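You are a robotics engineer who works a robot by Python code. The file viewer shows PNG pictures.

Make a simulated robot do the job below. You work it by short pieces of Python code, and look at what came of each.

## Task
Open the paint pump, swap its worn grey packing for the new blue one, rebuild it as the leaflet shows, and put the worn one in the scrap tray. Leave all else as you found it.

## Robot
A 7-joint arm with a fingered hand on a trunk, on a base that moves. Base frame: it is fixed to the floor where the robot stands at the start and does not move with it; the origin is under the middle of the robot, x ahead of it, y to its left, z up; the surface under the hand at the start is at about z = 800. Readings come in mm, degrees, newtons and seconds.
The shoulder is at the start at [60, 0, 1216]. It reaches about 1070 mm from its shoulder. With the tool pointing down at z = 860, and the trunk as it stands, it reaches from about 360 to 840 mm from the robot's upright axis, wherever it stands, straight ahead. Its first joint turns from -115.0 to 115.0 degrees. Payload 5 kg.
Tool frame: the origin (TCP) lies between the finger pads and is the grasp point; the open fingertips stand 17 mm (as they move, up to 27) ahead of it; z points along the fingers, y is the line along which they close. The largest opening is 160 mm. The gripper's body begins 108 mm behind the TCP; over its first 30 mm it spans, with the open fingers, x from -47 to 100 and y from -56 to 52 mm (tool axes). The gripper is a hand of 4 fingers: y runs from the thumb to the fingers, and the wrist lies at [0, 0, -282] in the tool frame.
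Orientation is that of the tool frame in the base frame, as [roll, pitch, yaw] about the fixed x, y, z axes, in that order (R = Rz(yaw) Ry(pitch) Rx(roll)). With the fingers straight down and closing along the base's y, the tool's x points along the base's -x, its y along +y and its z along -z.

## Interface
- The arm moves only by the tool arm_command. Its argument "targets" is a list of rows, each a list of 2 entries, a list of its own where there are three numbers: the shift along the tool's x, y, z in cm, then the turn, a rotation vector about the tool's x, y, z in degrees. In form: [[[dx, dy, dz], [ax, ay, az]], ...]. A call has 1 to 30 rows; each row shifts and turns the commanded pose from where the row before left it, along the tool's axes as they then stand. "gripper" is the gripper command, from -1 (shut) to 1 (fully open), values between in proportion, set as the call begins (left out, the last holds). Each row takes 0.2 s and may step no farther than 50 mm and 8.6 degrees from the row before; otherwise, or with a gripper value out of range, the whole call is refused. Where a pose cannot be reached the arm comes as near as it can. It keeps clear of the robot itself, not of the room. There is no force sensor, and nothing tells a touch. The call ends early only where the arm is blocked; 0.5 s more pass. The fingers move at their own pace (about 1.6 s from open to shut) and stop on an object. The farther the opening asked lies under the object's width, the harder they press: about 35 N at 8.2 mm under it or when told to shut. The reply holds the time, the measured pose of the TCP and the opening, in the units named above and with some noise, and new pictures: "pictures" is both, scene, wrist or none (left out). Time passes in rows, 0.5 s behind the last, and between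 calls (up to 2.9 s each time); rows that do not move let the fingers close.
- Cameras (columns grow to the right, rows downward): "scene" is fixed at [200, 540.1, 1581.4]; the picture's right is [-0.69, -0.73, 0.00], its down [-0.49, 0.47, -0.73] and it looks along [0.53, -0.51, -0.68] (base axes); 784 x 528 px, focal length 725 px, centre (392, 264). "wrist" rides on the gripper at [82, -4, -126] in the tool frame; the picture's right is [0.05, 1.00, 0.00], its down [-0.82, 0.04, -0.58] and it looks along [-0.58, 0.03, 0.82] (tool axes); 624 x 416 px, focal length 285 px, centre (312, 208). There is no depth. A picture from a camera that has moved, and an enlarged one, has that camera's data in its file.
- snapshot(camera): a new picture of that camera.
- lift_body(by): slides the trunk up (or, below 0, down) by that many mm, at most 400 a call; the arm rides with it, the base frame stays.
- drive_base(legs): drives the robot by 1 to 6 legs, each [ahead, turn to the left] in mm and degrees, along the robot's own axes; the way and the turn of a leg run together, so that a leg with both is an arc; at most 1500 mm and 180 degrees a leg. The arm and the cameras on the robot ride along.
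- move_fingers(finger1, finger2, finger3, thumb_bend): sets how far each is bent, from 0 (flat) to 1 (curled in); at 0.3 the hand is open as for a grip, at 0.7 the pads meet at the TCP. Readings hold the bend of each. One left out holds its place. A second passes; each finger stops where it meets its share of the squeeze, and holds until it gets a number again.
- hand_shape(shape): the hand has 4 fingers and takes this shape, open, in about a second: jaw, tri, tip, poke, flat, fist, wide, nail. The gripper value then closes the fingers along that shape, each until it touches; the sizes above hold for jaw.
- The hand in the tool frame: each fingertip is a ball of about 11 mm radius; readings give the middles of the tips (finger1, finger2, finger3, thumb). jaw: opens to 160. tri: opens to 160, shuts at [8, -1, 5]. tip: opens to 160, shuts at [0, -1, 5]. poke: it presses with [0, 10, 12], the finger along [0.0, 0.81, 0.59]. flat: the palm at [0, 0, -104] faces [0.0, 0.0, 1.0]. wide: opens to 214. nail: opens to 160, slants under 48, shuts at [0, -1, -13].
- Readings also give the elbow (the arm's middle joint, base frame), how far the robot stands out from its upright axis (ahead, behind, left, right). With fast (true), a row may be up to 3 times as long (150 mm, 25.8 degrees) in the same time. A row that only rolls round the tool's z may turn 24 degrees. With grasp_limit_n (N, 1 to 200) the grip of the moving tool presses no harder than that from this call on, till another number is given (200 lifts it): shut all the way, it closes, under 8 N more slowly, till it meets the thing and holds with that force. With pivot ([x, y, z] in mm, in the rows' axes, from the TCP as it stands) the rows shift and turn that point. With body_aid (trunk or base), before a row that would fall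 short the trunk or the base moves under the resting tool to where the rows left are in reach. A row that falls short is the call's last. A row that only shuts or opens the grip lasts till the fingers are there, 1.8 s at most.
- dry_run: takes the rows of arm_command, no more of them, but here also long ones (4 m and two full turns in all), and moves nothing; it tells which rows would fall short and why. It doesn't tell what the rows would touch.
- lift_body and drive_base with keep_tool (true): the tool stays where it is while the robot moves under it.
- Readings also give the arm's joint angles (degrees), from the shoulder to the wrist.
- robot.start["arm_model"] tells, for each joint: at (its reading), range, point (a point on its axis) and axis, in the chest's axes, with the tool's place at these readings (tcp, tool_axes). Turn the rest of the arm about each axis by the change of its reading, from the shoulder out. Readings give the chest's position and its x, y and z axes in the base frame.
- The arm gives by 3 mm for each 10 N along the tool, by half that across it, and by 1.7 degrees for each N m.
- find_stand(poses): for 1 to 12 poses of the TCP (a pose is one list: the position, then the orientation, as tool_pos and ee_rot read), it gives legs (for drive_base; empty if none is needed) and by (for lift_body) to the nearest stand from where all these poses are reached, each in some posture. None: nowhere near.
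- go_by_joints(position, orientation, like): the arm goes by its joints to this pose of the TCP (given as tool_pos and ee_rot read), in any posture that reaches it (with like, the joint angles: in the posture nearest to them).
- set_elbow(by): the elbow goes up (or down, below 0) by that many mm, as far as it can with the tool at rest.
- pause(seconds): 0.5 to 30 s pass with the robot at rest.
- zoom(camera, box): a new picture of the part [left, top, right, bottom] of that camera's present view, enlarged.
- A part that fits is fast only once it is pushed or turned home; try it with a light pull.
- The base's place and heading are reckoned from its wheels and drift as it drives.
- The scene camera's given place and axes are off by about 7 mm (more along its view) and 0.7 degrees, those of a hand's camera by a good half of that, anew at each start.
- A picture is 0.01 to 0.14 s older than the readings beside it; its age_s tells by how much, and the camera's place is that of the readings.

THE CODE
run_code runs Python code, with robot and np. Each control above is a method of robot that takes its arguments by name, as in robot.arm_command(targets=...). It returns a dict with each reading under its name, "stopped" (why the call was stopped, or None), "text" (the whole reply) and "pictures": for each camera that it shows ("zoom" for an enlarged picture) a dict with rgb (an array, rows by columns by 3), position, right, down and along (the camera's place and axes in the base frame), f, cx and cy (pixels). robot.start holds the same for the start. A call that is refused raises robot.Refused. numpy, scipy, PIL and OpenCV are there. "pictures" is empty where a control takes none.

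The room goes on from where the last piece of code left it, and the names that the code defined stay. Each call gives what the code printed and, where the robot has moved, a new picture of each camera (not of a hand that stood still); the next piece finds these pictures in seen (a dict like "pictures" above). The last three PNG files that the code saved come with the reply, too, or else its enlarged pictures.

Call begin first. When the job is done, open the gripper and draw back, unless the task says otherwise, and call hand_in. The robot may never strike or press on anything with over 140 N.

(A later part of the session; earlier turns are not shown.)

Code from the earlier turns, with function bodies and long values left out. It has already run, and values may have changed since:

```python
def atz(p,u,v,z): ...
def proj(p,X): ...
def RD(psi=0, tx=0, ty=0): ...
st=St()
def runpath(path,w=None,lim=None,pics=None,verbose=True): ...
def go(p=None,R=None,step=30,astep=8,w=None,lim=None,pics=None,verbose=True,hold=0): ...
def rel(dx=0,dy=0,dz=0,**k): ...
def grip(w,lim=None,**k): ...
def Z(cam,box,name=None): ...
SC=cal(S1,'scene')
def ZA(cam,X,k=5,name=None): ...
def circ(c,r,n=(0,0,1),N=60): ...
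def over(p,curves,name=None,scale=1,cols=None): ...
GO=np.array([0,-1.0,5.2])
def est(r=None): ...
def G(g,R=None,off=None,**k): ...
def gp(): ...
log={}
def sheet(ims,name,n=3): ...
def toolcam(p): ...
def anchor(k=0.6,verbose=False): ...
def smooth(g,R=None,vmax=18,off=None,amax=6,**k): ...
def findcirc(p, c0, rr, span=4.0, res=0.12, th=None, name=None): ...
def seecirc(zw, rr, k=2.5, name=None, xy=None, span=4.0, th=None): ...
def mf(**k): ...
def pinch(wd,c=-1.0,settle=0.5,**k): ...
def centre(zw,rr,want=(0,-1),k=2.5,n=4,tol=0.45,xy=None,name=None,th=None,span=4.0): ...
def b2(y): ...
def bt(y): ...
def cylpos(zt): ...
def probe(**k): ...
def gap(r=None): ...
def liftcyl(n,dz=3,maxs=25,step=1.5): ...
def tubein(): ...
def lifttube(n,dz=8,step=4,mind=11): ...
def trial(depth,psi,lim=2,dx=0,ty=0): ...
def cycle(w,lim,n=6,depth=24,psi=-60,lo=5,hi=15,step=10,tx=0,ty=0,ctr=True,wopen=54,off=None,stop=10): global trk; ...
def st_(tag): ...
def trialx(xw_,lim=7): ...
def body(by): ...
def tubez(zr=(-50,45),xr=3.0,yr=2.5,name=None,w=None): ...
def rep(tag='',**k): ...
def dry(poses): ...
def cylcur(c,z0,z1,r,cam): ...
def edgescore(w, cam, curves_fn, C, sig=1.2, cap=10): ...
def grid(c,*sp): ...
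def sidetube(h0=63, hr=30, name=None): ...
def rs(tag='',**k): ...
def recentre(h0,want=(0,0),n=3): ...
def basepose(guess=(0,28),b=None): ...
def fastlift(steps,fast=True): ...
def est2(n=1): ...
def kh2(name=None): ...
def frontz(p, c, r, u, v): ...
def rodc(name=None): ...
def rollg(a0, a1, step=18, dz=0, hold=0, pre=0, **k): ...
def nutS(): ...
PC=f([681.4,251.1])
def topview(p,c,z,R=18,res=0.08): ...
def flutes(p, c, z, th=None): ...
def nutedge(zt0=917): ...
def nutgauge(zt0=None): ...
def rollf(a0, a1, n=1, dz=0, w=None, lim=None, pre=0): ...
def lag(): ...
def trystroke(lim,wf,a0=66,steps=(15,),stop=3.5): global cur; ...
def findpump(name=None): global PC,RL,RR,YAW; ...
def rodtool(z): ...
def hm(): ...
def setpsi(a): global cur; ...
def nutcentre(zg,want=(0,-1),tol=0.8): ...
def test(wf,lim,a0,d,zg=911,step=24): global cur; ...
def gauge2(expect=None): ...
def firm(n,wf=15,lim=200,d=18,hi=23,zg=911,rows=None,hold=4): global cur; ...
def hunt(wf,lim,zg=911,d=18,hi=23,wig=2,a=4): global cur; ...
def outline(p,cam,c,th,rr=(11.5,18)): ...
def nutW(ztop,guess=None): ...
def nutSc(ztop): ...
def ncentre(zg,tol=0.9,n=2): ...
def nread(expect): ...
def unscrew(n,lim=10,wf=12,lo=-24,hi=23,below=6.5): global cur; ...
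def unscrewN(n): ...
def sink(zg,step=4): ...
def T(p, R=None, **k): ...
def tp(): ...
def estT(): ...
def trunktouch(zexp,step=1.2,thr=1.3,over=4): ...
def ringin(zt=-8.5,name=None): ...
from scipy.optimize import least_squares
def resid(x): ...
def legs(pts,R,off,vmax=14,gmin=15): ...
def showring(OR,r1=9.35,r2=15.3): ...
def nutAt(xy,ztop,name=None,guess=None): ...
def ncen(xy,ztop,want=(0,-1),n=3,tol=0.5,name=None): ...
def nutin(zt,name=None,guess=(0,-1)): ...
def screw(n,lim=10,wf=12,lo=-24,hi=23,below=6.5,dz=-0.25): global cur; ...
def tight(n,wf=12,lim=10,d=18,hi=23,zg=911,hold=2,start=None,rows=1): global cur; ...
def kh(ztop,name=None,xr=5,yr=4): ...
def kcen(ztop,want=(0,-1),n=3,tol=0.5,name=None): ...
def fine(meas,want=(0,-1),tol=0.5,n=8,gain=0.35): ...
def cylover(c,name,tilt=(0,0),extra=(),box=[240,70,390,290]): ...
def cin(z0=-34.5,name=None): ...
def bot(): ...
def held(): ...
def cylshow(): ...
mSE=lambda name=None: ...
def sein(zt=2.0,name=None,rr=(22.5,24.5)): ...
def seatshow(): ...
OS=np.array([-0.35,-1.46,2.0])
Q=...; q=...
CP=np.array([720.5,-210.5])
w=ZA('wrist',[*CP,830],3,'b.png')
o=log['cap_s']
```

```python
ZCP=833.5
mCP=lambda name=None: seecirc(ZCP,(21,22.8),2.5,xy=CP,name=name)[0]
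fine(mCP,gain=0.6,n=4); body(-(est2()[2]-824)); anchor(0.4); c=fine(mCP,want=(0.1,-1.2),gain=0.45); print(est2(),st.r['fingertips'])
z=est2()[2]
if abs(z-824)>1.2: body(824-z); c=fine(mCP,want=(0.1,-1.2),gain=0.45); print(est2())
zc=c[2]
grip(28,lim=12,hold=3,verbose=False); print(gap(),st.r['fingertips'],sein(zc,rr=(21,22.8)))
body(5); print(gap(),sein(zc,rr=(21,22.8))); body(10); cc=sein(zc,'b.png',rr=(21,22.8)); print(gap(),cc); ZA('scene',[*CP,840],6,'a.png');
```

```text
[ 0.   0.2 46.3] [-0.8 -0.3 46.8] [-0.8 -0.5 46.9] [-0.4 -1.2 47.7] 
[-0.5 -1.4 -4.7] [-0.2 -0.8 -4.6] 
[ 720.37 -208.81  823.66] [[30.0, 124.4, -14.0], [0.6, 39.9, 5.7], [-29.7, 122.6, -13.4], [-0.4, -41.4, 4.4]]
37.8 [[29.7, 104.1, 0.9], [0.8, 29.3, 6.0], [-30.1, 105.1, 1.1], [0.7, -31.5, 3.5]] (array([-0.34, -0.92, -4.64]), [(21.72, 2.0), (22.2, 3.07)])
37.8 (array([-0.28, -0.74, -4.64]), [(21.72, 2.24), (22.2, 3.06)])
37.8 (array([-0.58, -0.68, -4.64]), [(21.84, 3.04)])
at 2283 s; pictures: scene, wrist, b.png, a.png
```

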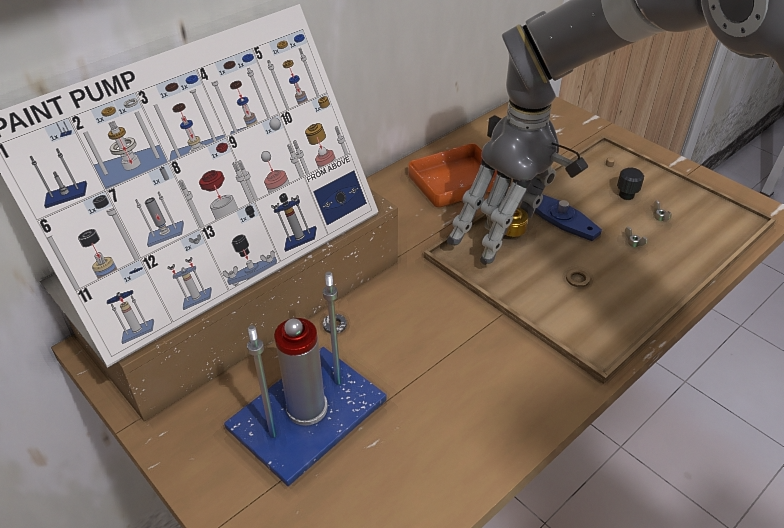

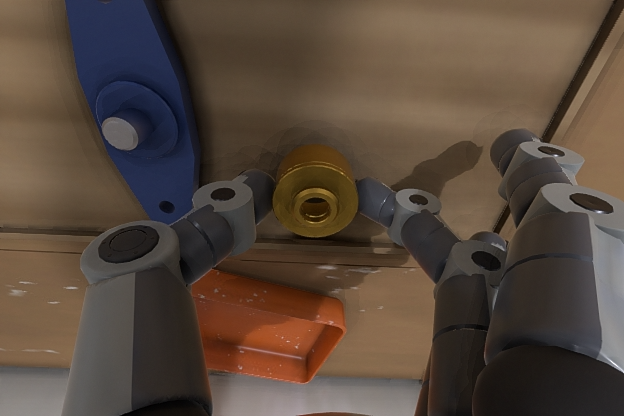

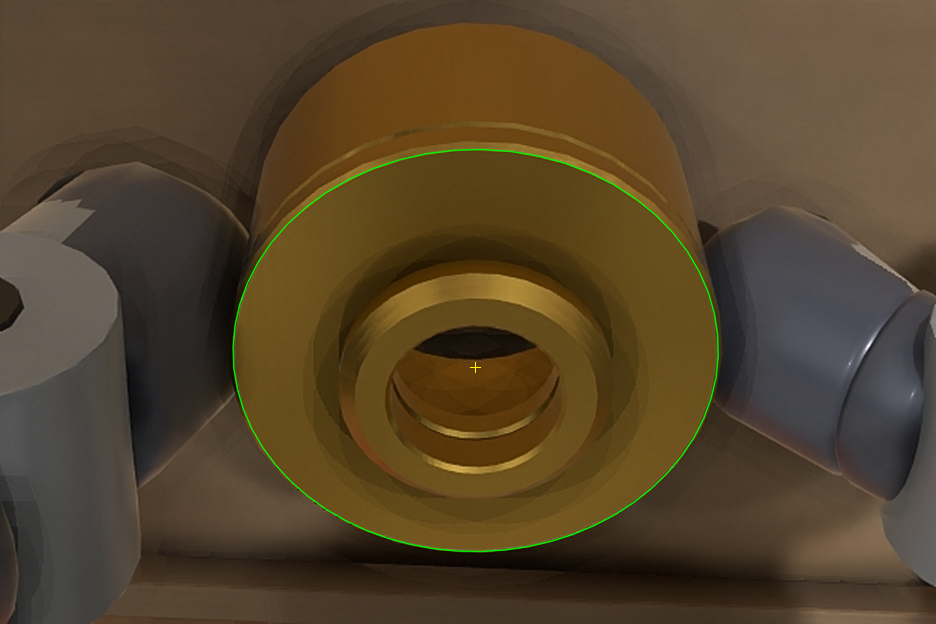

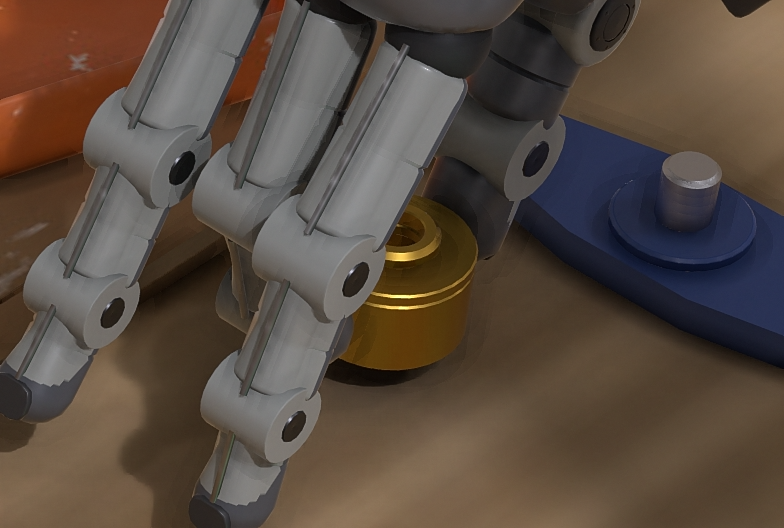

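```python
OK_=np.array([-0.5,-0.75,-4.64]); kin=lambda name=None: sein(-4.64,name,rr=(21,22.8))[0]
cur=-65
body(20); smooth([630,50,872],RD(cur),off=OK_,vmax=16,amax=4,verbose=False); print(gap(),kin(),st.r['trunk travel left (down, up)'])
if gap()>33:
    body(1051-872); print(gap(),kin())
    if gap()>33:
        smooth([PC[0],PC[1]+0.8,1051],RD(cur),off=OK_,vmax=14,verbose=False); anchor(0.6); G([PC[0]-0.2,PC[1]+1.2,1051],RD(cur),off=OK_,verbose=False); print(gap(),kin())
        q,Q=est(); body(-((q+Q@OK_)[2]-1013))
CS=np.array([673.15,248.1])
def capshow():
    q,Q=est(); c=kin(); rw=q+Q@c; print('shoulder',rw,gap(),lag(),c)
    w=Z('wrist',[244,110,384,250]); wt=toolcam(w)
    over(wt,[circ(c,21.9),circ([c[0],c[1],q[2]-962.3],23.6),circ(c+[0,0,25],21.9)],'b.png',1.6)
    s=ZA('scene',[*PC,975],6); over(s,[circ([*CS,rw[2]],21.9),circ([*CS,rw[2]-25],21.9),circ([*CS,962],23.7)],'a.png',1.3); return rw
capshow();
```

```text
37.8 [-0.28 -0.68 -4.64] [-832.0, 158.0]
37.8 [-0.4  -0.62 -4.64]
25.3 [-1.9  -5.24 -4.64]
shoulder [ 669.54  247.32 1013.95] 27.4 (array([ 1.8, -1.6, -6.7]), np.float64(0.1)) [ 3.14 -5.24 -4.64]
at 2300 s; pictures: scene, wrist, b.png, a.png
```

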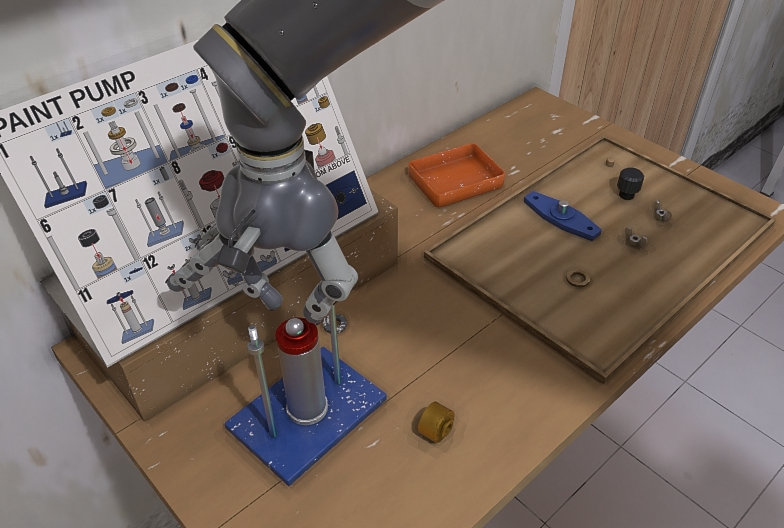

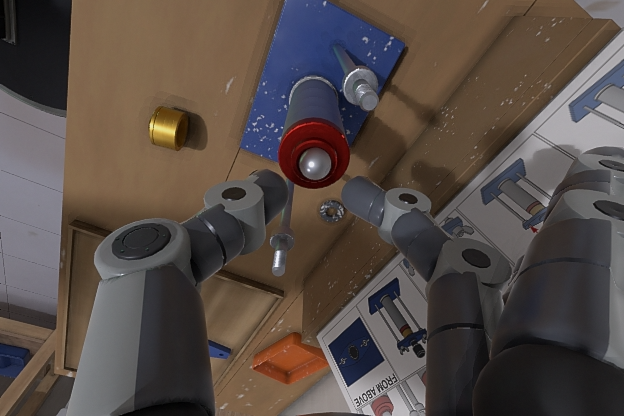

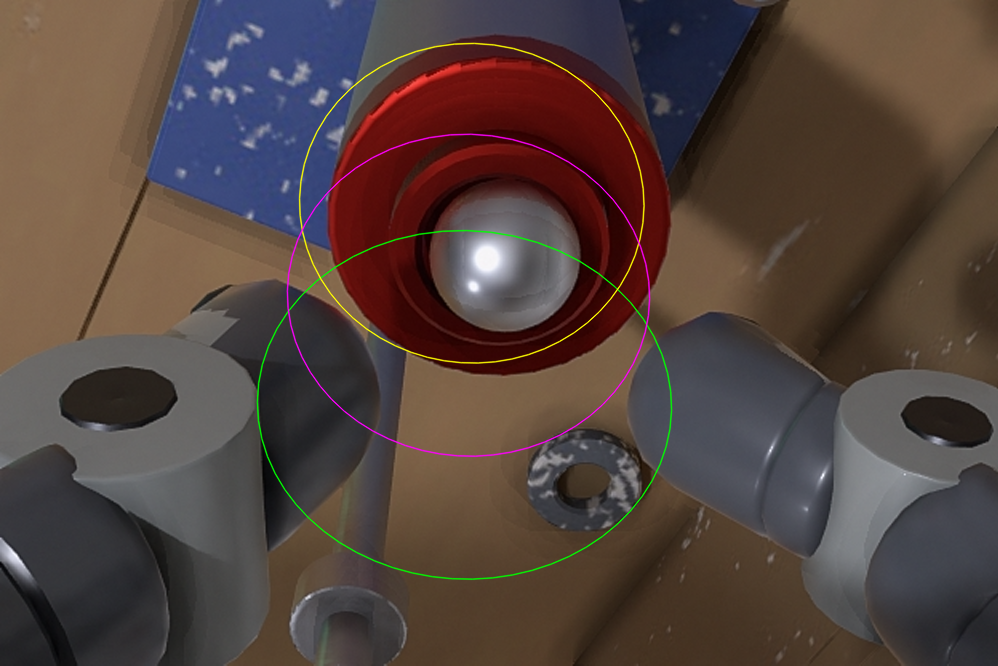

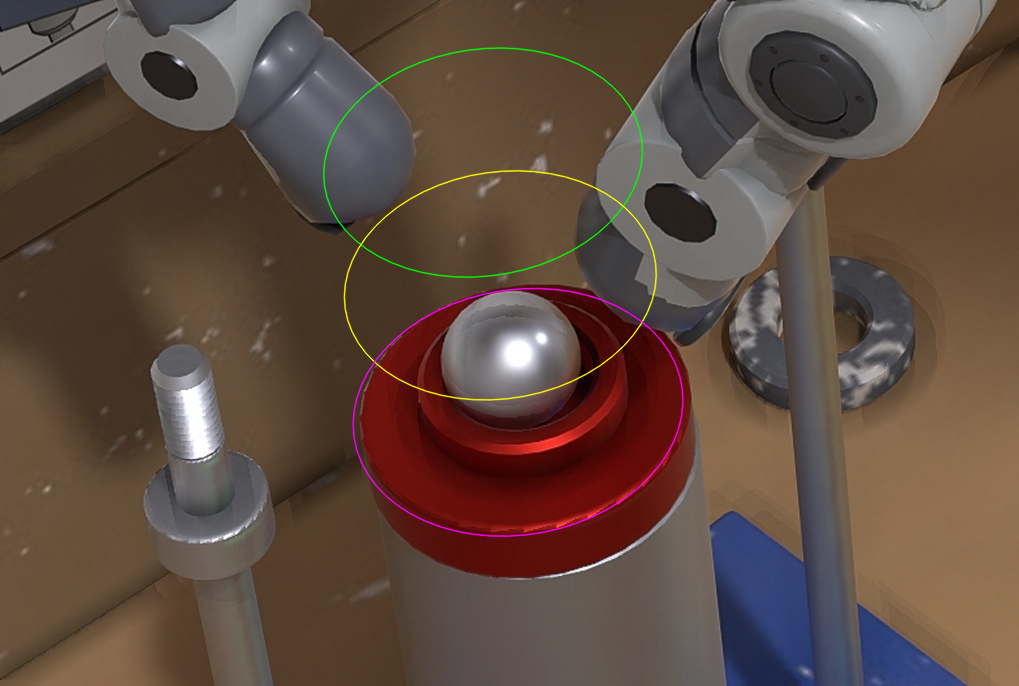

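```python
def body(by):
    tl=st.r.get('trunk travel left (down, up)')
    if tl is not None and by>tl[1]-2:
        ex=by-(tl[1]-12); print('trunk short by',ex); 
        r=robot.lift_body(by=by-ex); st.r=r; st.p=st.p+np.array([0,0,by-ex]); return smooth(gp()+[0,0,ex],verbose=False)
    r=robot.lift_body(by=by); st.r=r; st.p=st.p+np.array([0,0,by])
    if r['stopped']: print('STOP',r['stopped'])
    return r
anchor(1.0,True); print(st.r['trunk travel left (down, up)'],est2(),gp())
X=atz(SC,435,420,823); print(X)
s1=ZA('scene',X,6,'a.png'); st.r=robot.pause(seconds=2); s2=ZA('scene',X,6,'b.png'); print(np.abs(s1['rgb'].astype(int)-s2['rgb']).mean())
findpump('c.png')
```

```text
anchor [ 1.06 -2.51 -6.71] [0.01 0.09 0.16]
[-960.0, 30.0] [ 674.69  246.28 1004.1 ] [ 674.7   246.28 1004.1 ]
[548.58 144.19 823.  ]
0.8281539888682746
pump: n 5 res 0.46 turn 3.47 PC [674.37 246.81]
at 2302 s; pictures: scene, wrist, a.png, b.png, c.png
```

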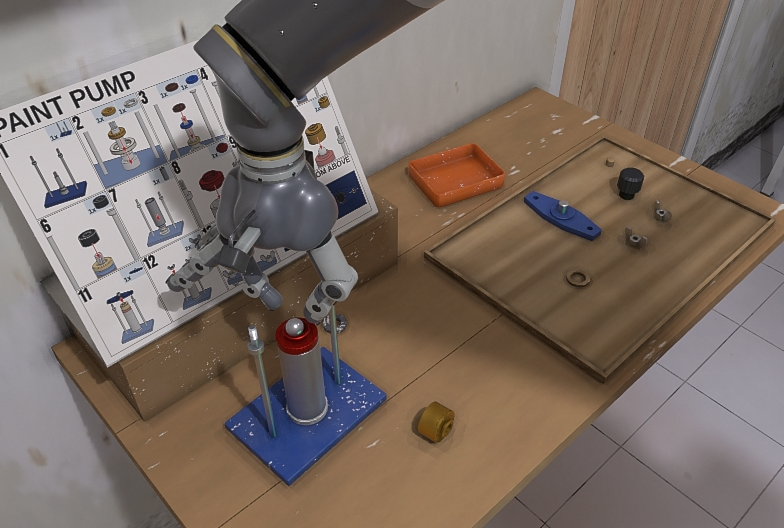

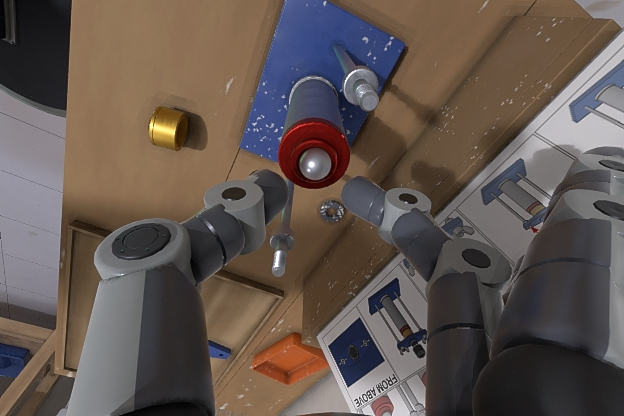

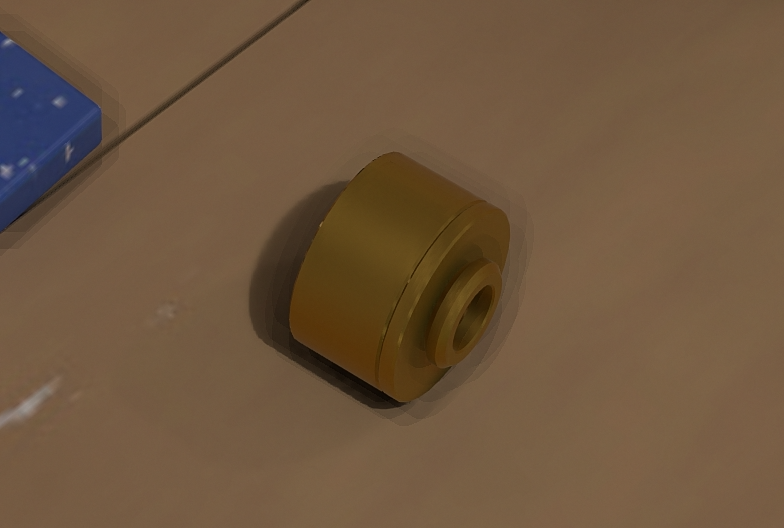

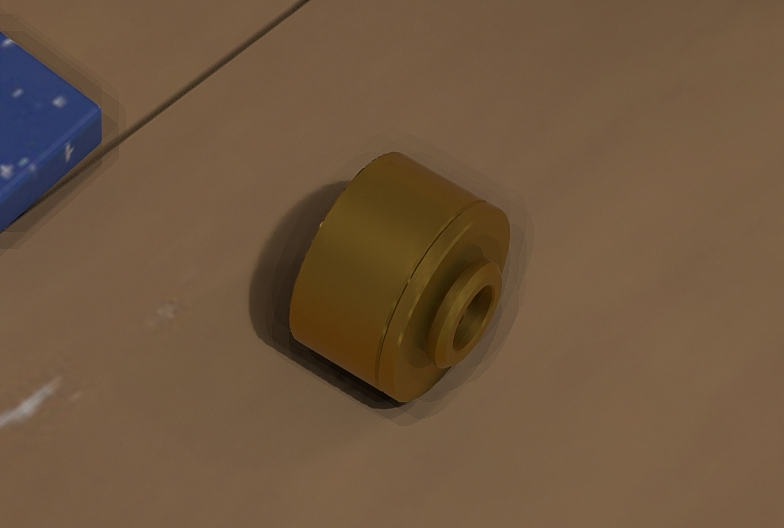

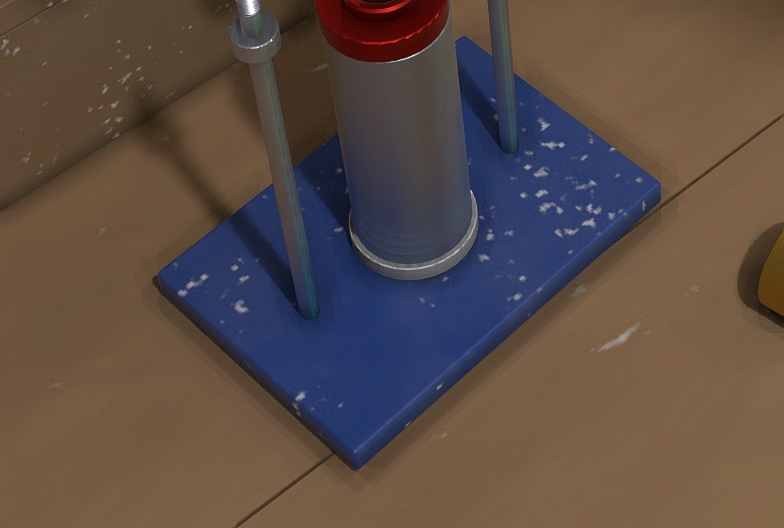

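```python
grip(50,verbose=False); rel(dz=36,verbose=False); print(est2())
G([560,150,1035],RD(-65),verbose=False); cur=-65; setpsi(10)
G([535,142,1000],RD(10),verbose=False); body(-110); anchor(0.7); print(est2(),st.r['trunk travel left (down, up)'])
w=ZA('wrist',X,3,'b.png'); s=ZA('scene',X,6,'a.png')
```

```text
[ 673.64  245.83 1040.29]
[534.54 141.56 889.77] [-850.0, 140.0]
at 2309 s; pictures: scene, wrist, b.png, a.png
```

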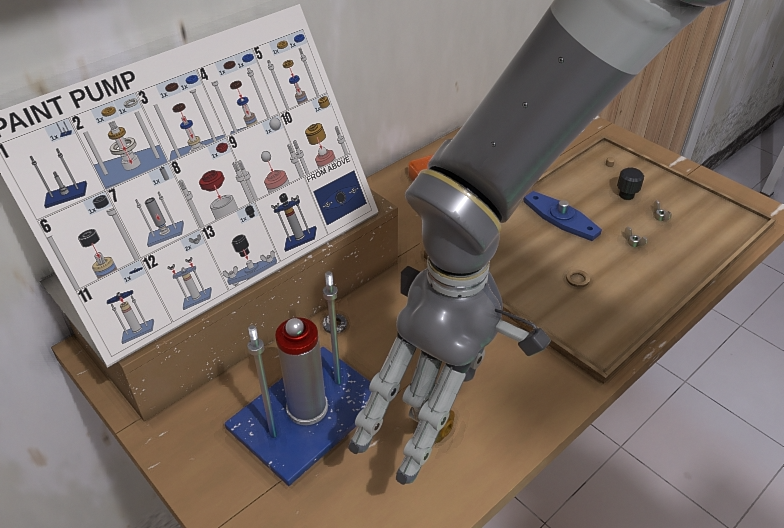

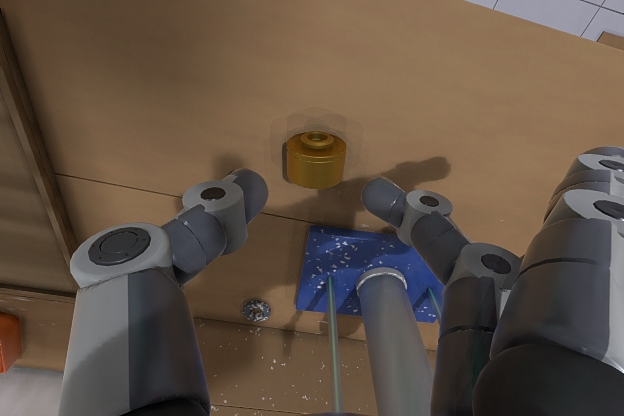

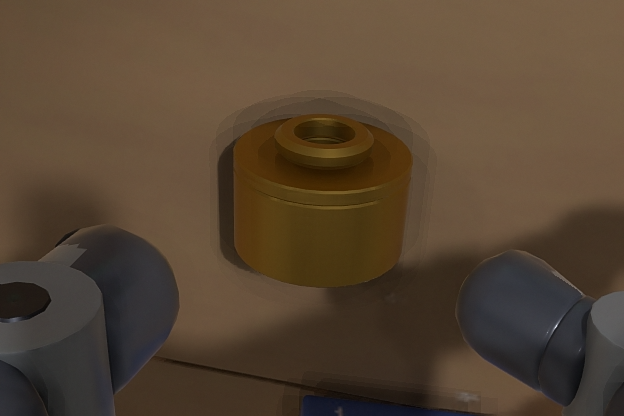

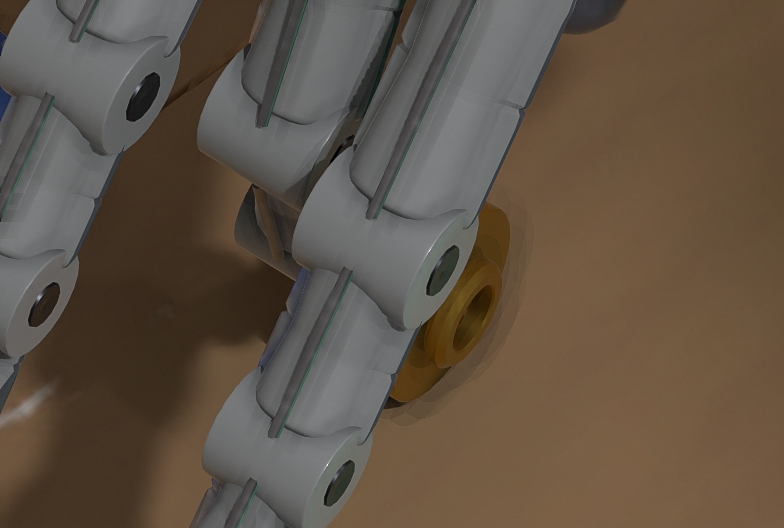

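```python
def cd(p,pts,c,n,r):
    C=circ(c,r,n,N=720); uv=np.array([proj(p,x) for x in C]); return [np.min(np.linalg.norm(uv-np.array(q),axis=1)) for q in pts]
def rs(x):
    n=np.array([np.cos(x[2]),np.sin(x[2]),0]); c=np.array([x[0],x[1],823.6])
    out=cd(w,[(235,162),(260,183),(322,193),(385,183),(411,166)],c,n,21.5)+cd(w,[(237,255),(265,276),(320,286),(370,279),(401,258)],c-25*n,n,22)
    out+=list(proj(w,c+5.5*n)-[323,131])+list(0.5*(proj(s2,c+5.5*n)-[474,317]))
    return out
r=least_squares(rs,[535,141,np.radians(190)],diff_step=1e-4,x_scale=[1,1,0.02]); x=r.x; print(x[:2],np.degrees(x[2]),np.round(r.fun,1))
nA=np.array([np.cos(x[2]),np.sin(x[2]),0]); cA=np.array([x[0],x[1],823.6])
cur_=[circ(cA,22,nA),circ(cA-25*nA,22,nA),circ(cA+5.5*nA,7.5,nA)]
over(w,cur_,'b.png',1.3); over(s2,cur_,'a.png');
```

```text
[532.21 143.1 ] 191.752211146766 [ 0.2  2.9  2.   0.8  2.   0.5  2.1  2.8  2.7  1.8 -0.3  0.5  1.2  2.3]
at 2309 s; pictures: b.png, a.png
```

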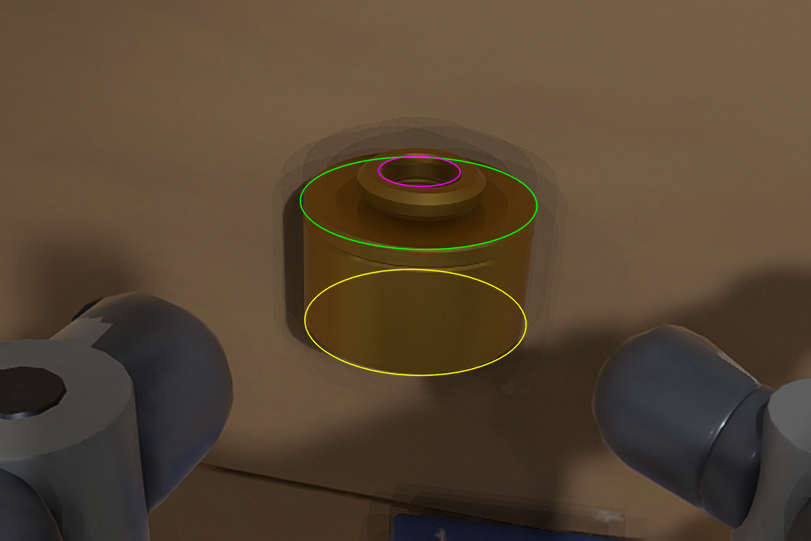

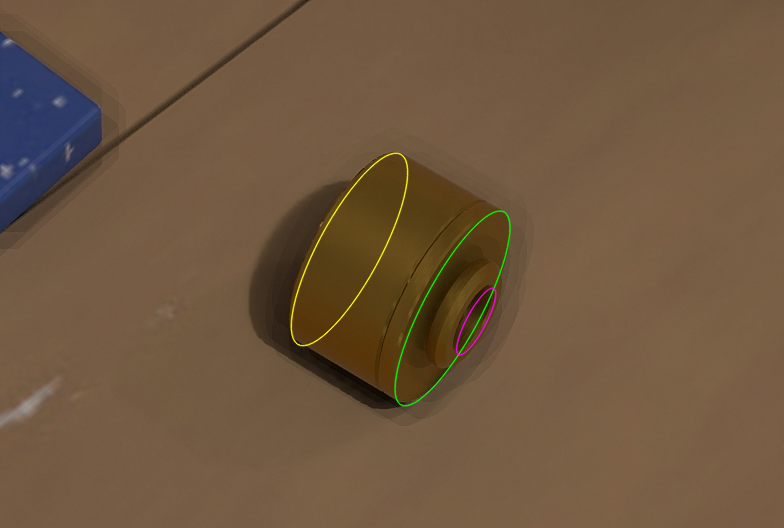

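```python
cur=np.degrees(x[2])-180; R=RD(cur); P=cA-25*nA; P[2]=801.4
grip(4,lim=8,hold=1,verbose=False)
arc=lambda ph:P+nA*(36*np.cos(np.radians(ph))-39.5*np.sin(np.radians(ph)))+np.array([0,0,36*np.sin(np.radians(ph))+39.5*np.cos(np.radians(ph))])
p0=arc(0)+7*nA
G(p0+[0,0,30],R,verbose=False,hold=1); anchor(0.7); G(p0,R,step=10,verbose=False,hold=1); anchor(0.6); G(p0,R,verbose=False); print(est2(),p0,st.r['fingertips'])
ZA('wrist',cA,3,'b.png')
G(arc(0)+1*nA,R,step=3,verbose=False)
ims=[]
for a0,a1 in ((0,15),(15,30),(30,48)):
    runpath([(arc(a)-R@GO,R) for a in np.linspace(a0,a1,7)[1:]],verbose=False); print(lag())
    ims.append(ZA('wrist',cA-15*nA,3)['rgb'])
sheet(ims,'c.png',2); body(50); ZA('scene',[*(P-22*nA)[:2],820],6,'a.png');
```

```text
[515.62 139.78 840.51] [514.59 139.43 840.9 ] [[30.7, 123.5, -12.4], [0.4, 12.2, 5.5], [-29.0, 119.1, -8.0], [-0.4, -15.1, 3.8]]
(array([-0.8,  0.6, -0.1]), np.float64(-0.2))
(array([ 0.4, -0.9,  0.4]), np.float64(-0.2))
(array([ 0.5, -0.2, -0.9]), np.float64(-0.2))
at 2320 s; pictures: scene, wrist, b.png, c.png, a.png
```

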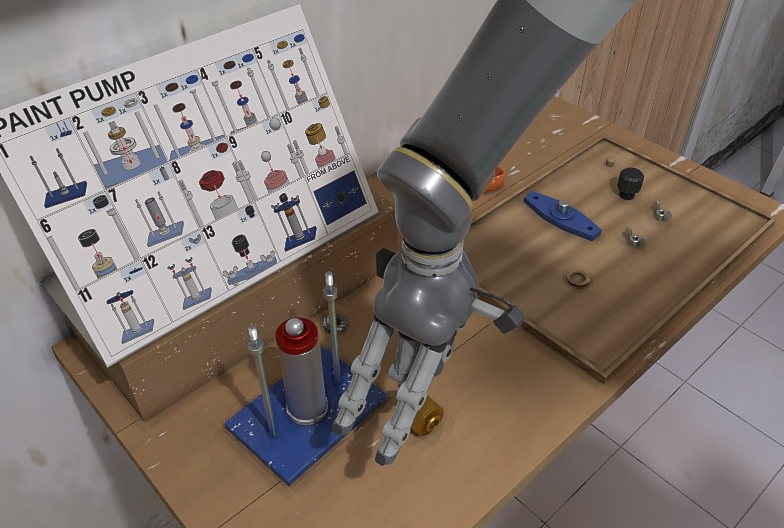

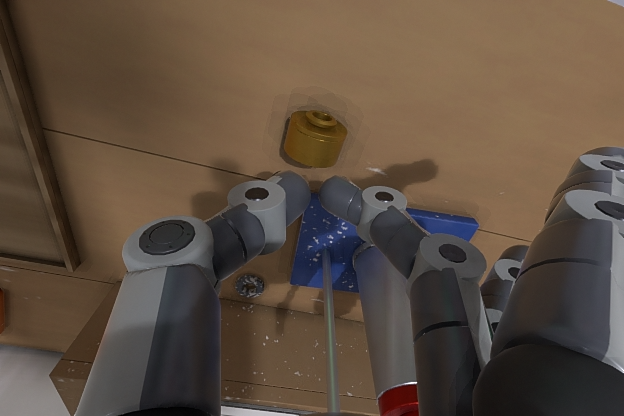

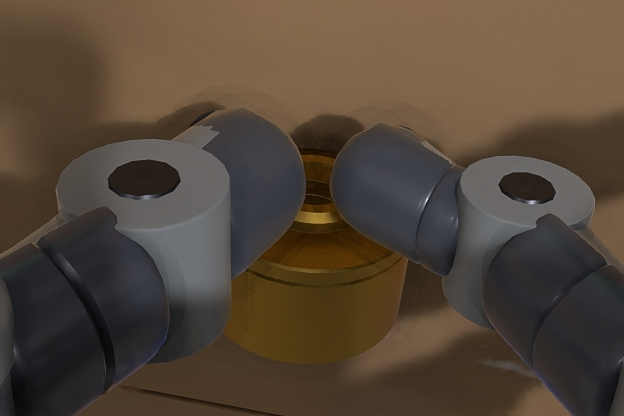

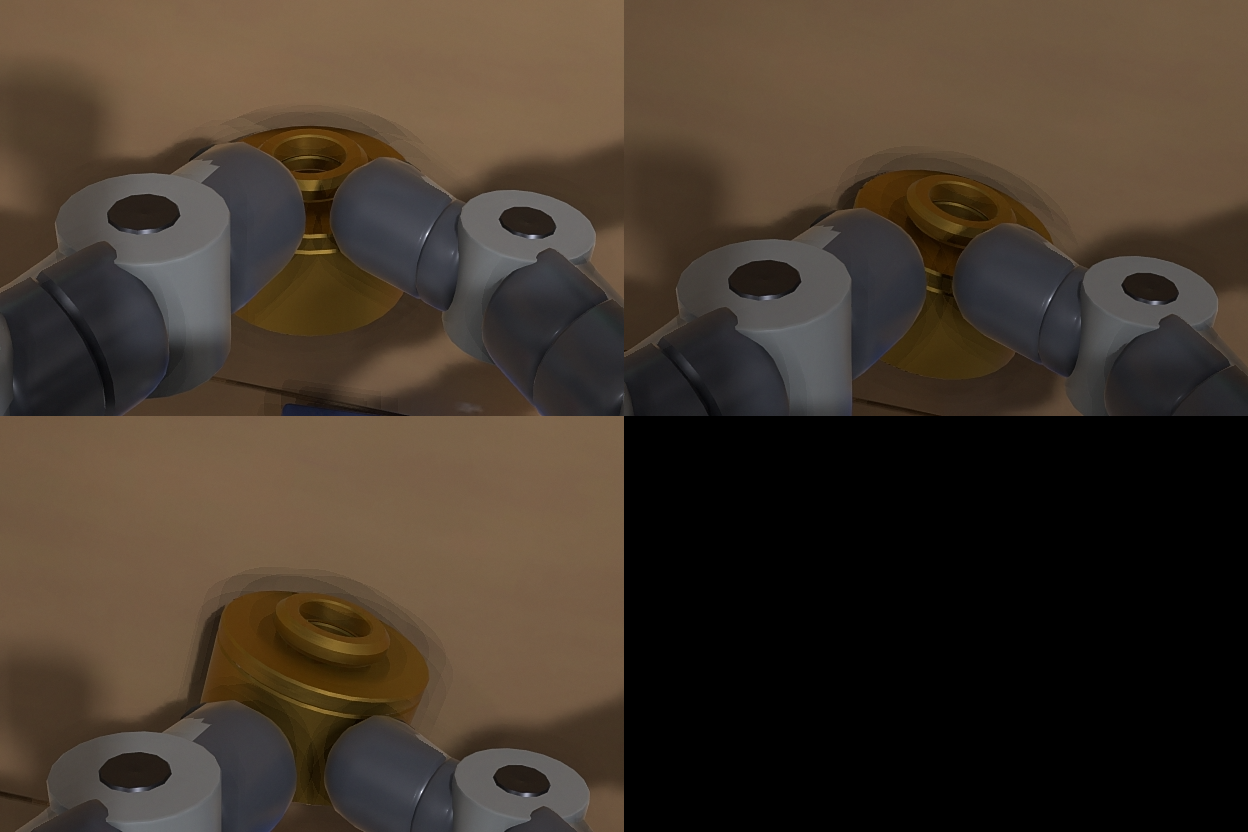

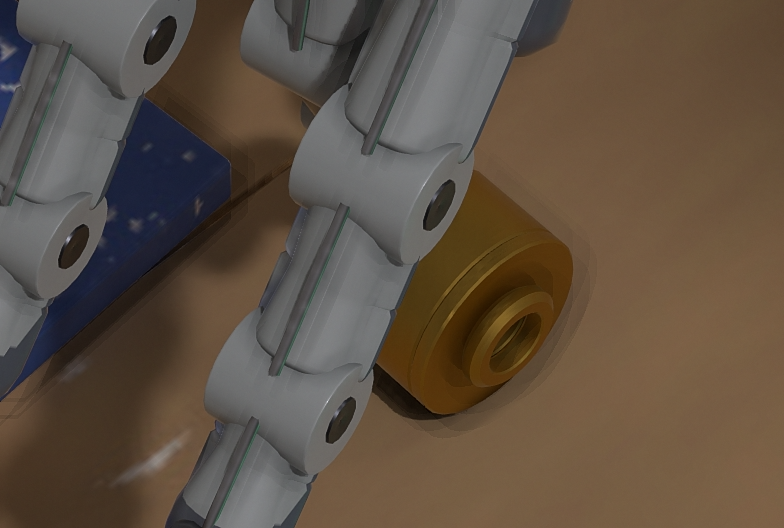

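```python
grip(62,verbose=False); cur=0
G([520,143,890],RD(cur),verbose=False,hold=1); anchor(0.7)
w=ZA('wrist',[548,148,823],3,'b.png'); s=ZA('scene',[548,148,823],6,'a.png'); print([ (j['range']) for j in robot.start['arm_model']['joints']] if 'joints' in robot.start['arm_model'] else robot.start['arm_model'])
```

```text
{'at': [9.86, 9.57, 10.45, 108.23, -22.41, 73.43, -109.11], 'range': [[-112.0, 112.0], [-18.0, 155.0], [-147.0, 147.0], [2.0, 147.0], [-164.0, 164.0], [-164.0, 164.0], [-172.0, 172.0]], 'point': [[60.0, -0.1, -99.9], [60.0, -0.1, 0.1], [79.0, -3.4, 114.5], [162.3, -10.6, 375.1], [292.1, -8.9, 351.8], [528.9, -3.3, 227.8], [528.9, -3.3, 157.8]], 'axis': [[0.0, 0.0001, -1.0], [0.1713, 0.9852, 0.0001], [0.1638, -0.0285, 0.9861], [-0.0077, 0.9995, 0.0302], [0.8857, 0.0208, -0.4638], [0.2836, 0.8183, -0.5], [0.0001, 0.0001, -1.0]], 'slides': [False, False, False, False, False, False, False], 'tcp': [528.9, -3.3, -54.0], 'tool_axes': [[-1.0, 0.0, -0.0001], [0.0, 1.0, 0.0001], [0.0001, 0.0001, -1.0]]}
at 2322 s; pictures: scene, wrist, b.png, a.png
```

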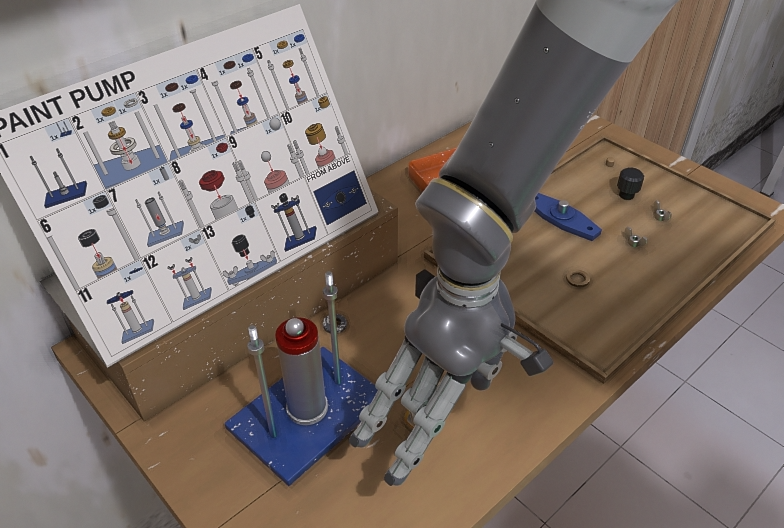

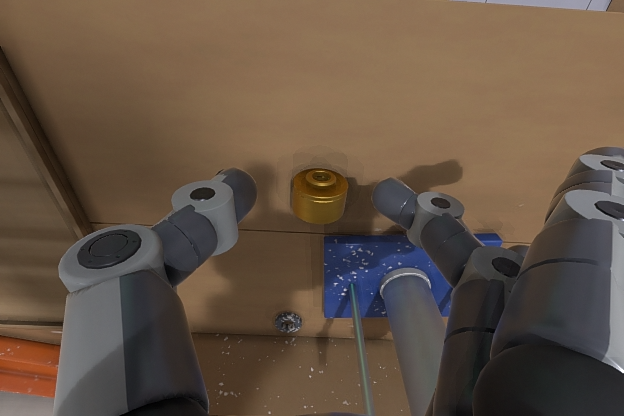

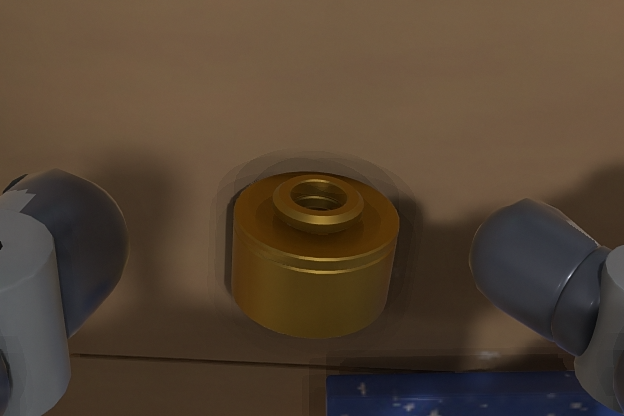

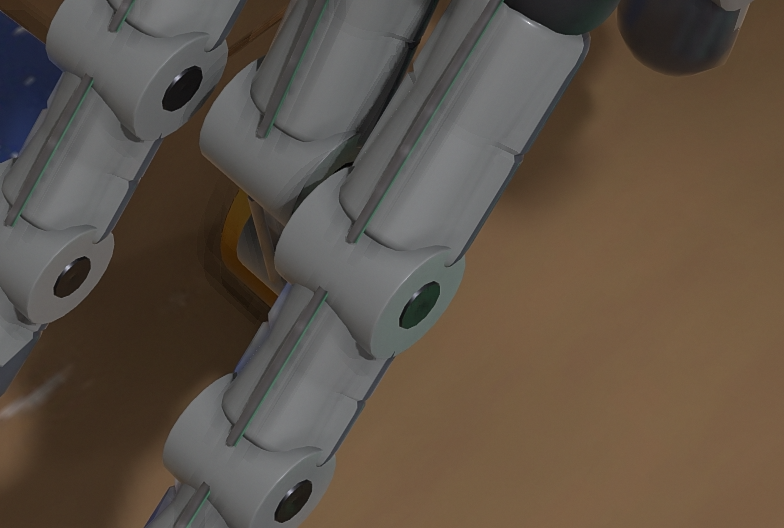

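```python
def rs(x):
    n=np.array([np.cos(x[2]),np.sin(x[2]),0]); c=np.array([x[0],x[1],823.6])
    out=cd(w,[(234,213),(255,243),(315,258),(375,247),(398,222),(385,192),(250,185)],c,n,21.6)+cd(w,[(233,292),(255,322),(312,338),(360,329),(386,305)],c-25*n,n,22)
    out+=list(proj(w,c+5.5*n)-[319,195]); return out
r=least_squares(rs,[541,147,np.radians(180)],diff_step=1e-4,x_scale=[1,1,0.02]); x=r.x; print(x[:2],np.degrees(x[2]),np.round(r.fun,1))
nA=np.array([np.cos(x[2]),np.sin(x[2]),0]); cA=np.array([x[0],x[1],823.6]); psiA=np.degrees(x[2])-180
over(w,[circ(cA,22,nA),circ(cA-25*nA,22,nA),circ(cA+5.5*nA,7.5,nA)],'b.png',1.3)
for ty in (30,-30): print(ty, RD(psiA,0,ty)[:,2])
gA=cA-9.5*nA+[0,0,0.8]
FREE=np.array([560,20.])
dry([(gA+[0,0,50],RD(psiA,0,-30)),(gA,RD(psiA,0,-30)),([*FREE,850],RD(0,0,-30)),([*FREE,850],RD(0,0,40)),([*FREE,823],RD(0,0,40))]);
```

```text
[546.58 149.24] 180.49997469715152 [ 0.5  2.6  1.9  0.7  0.2  2.7  1.9  0.8  0.6  0.5  1.6  2.4 -1.9 -1.9]
30 [-0.5  -0.   -0.87]
-30 [ 0.5   0.   -0.87]
every row is in reach
fingertips at the last pose, as now bent (base frame): [[551.0, 144.0, 856.0], [562.0, 61.0, 822.0], [595.0, 140.0, 815.0], [563.0, -23.0, 824.0]]
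at 2322 s; pictures: scene, wrist, b.png
```

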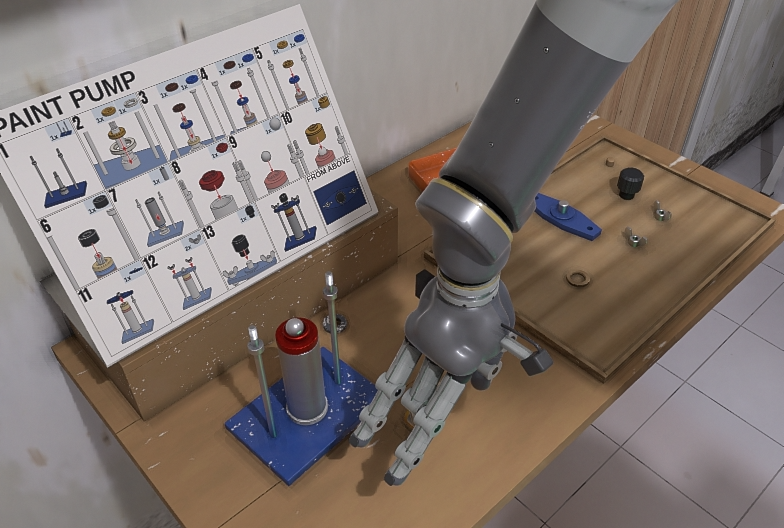

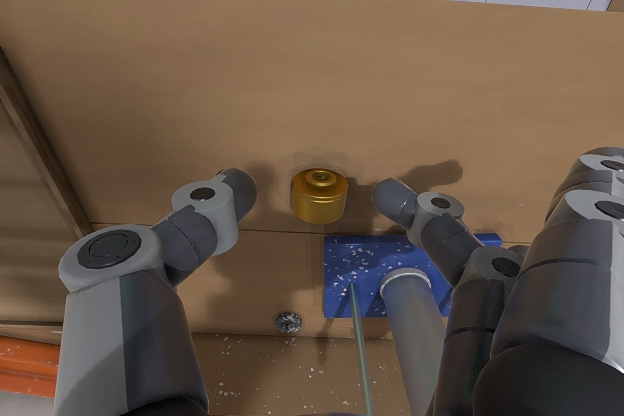

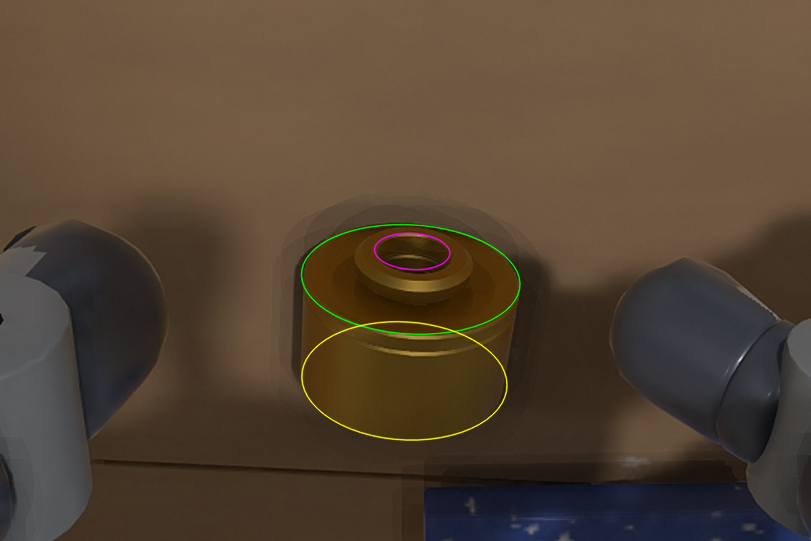

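```python
R=RD(psiA,0,-30)
G(gA+[-15,0,50],R,verbose=False,hold=1); anchor(0.7); G(gA+[0,0,12],R,step=12,verbose=False,hold=1); anchor(0.7); G(gA,R,step=5,verbose=False,hold=1); anchor(0.5); G(gA,R,verbose=False)
print(est2(),gA); q,Q=est(); print([(q+Q@np.array(t)).round(1) for t in st.r['fingertips']])
w=ZA('wrist',gA,2.5); over(w,[circ(cA,22,nA),circ(cA-25*nA,22,nA),circ(cA+5.5*nA,7.5,nA)],'b.png',1.3); s=ZA('scene',gA,4,'a.png')
```

```text
[556.48 149.91 823.99] [556.08 149.32 824.4 ]
[array([520.2, 274.2, 824. ]), array([556.7, 191.9, 824. ]), array([574. , 269.5, 852.2]), array([556.9, 108.2, 824.8])]
at 2326 s; pictures: scene, wrist, b.png, a.png
```

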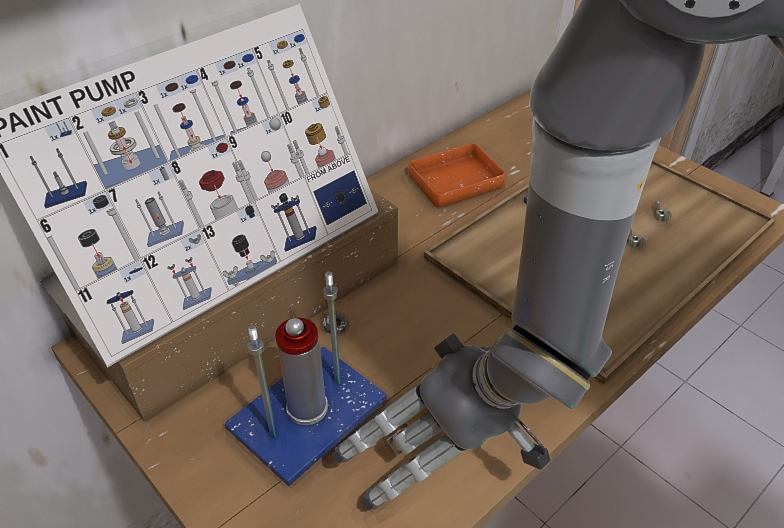

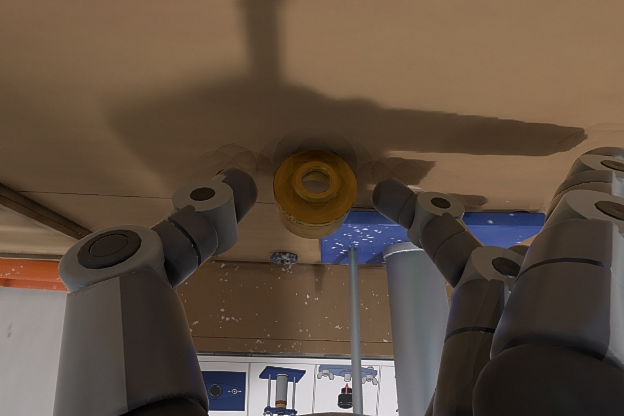

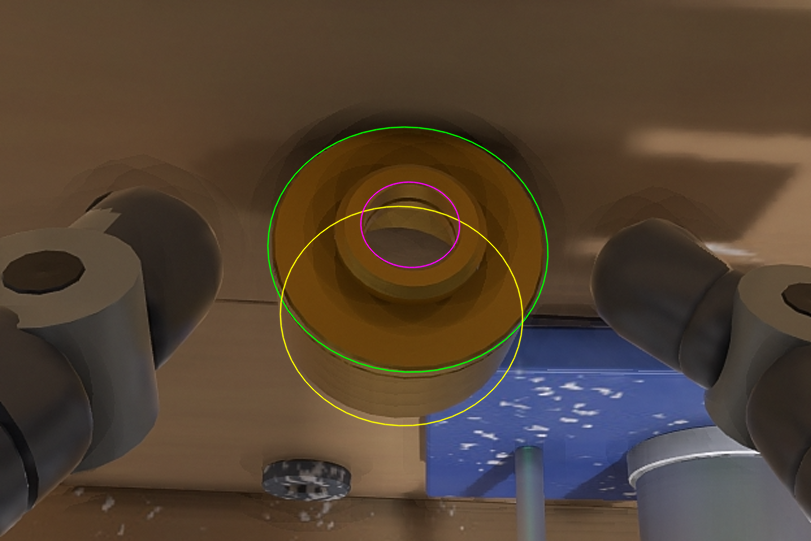

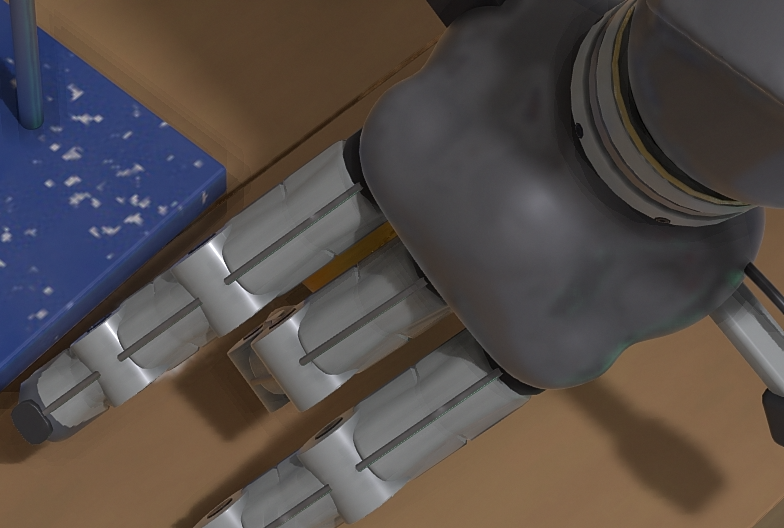

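```python
grip(30,lim=12,hold=3,verbose=False); print(gap(),st.r['fingertips'],lag())
body(14); mf(finger1=0.02,finger3=0.02); print(gap(),st.r['fingertips'])
ims=[Z('wrist',[224,120,404,260])['rgb']]
if gap()>34:
    smooth([*FREE,838],RD(0,0,-30),vmax=14,verbose=False); print(gap()); ims.append(Z('wrist',[224,120,404,260])['rgb'])
    if gap()>34:
        smooth([*FREE,838],RD(0,0,40),amax=5,verbose=False); anchor(0.7); print(gap(),est2(),st.r['fingertips']); ims.append(Z('wrist',[224,120,404,260])['rgb'])
sheet(ims,'b.png',2); ZA('scene',[*FREE,830],5,'a.png');
```

```text
37.5 [[29.8, 100.4, 2.5], [-0.4, 29.1, 6.3], [-30.3, 108.9, -1.9], [0.3, -31.4, 3.7]] (array([ 0.5,  0.8, -0.3]), np.float64(-0.1))
37.5 [[30.3, 113.7, -5.4], [-0.4, 29.1, 6.3], [-29.6, 113.6, -6.6], [0.3, -31.4, 3.7]]
37.5
37.5 [559.25  19.67 838.24] [[29.9, 116.3, -8.2], [-0.4, 29.1, 6.3], [-29.6, 113.6, -6.6], [0.3, -31.4, 3.7]]
at 2338 s; pictures: scene, wrist, b.png, a.png
```

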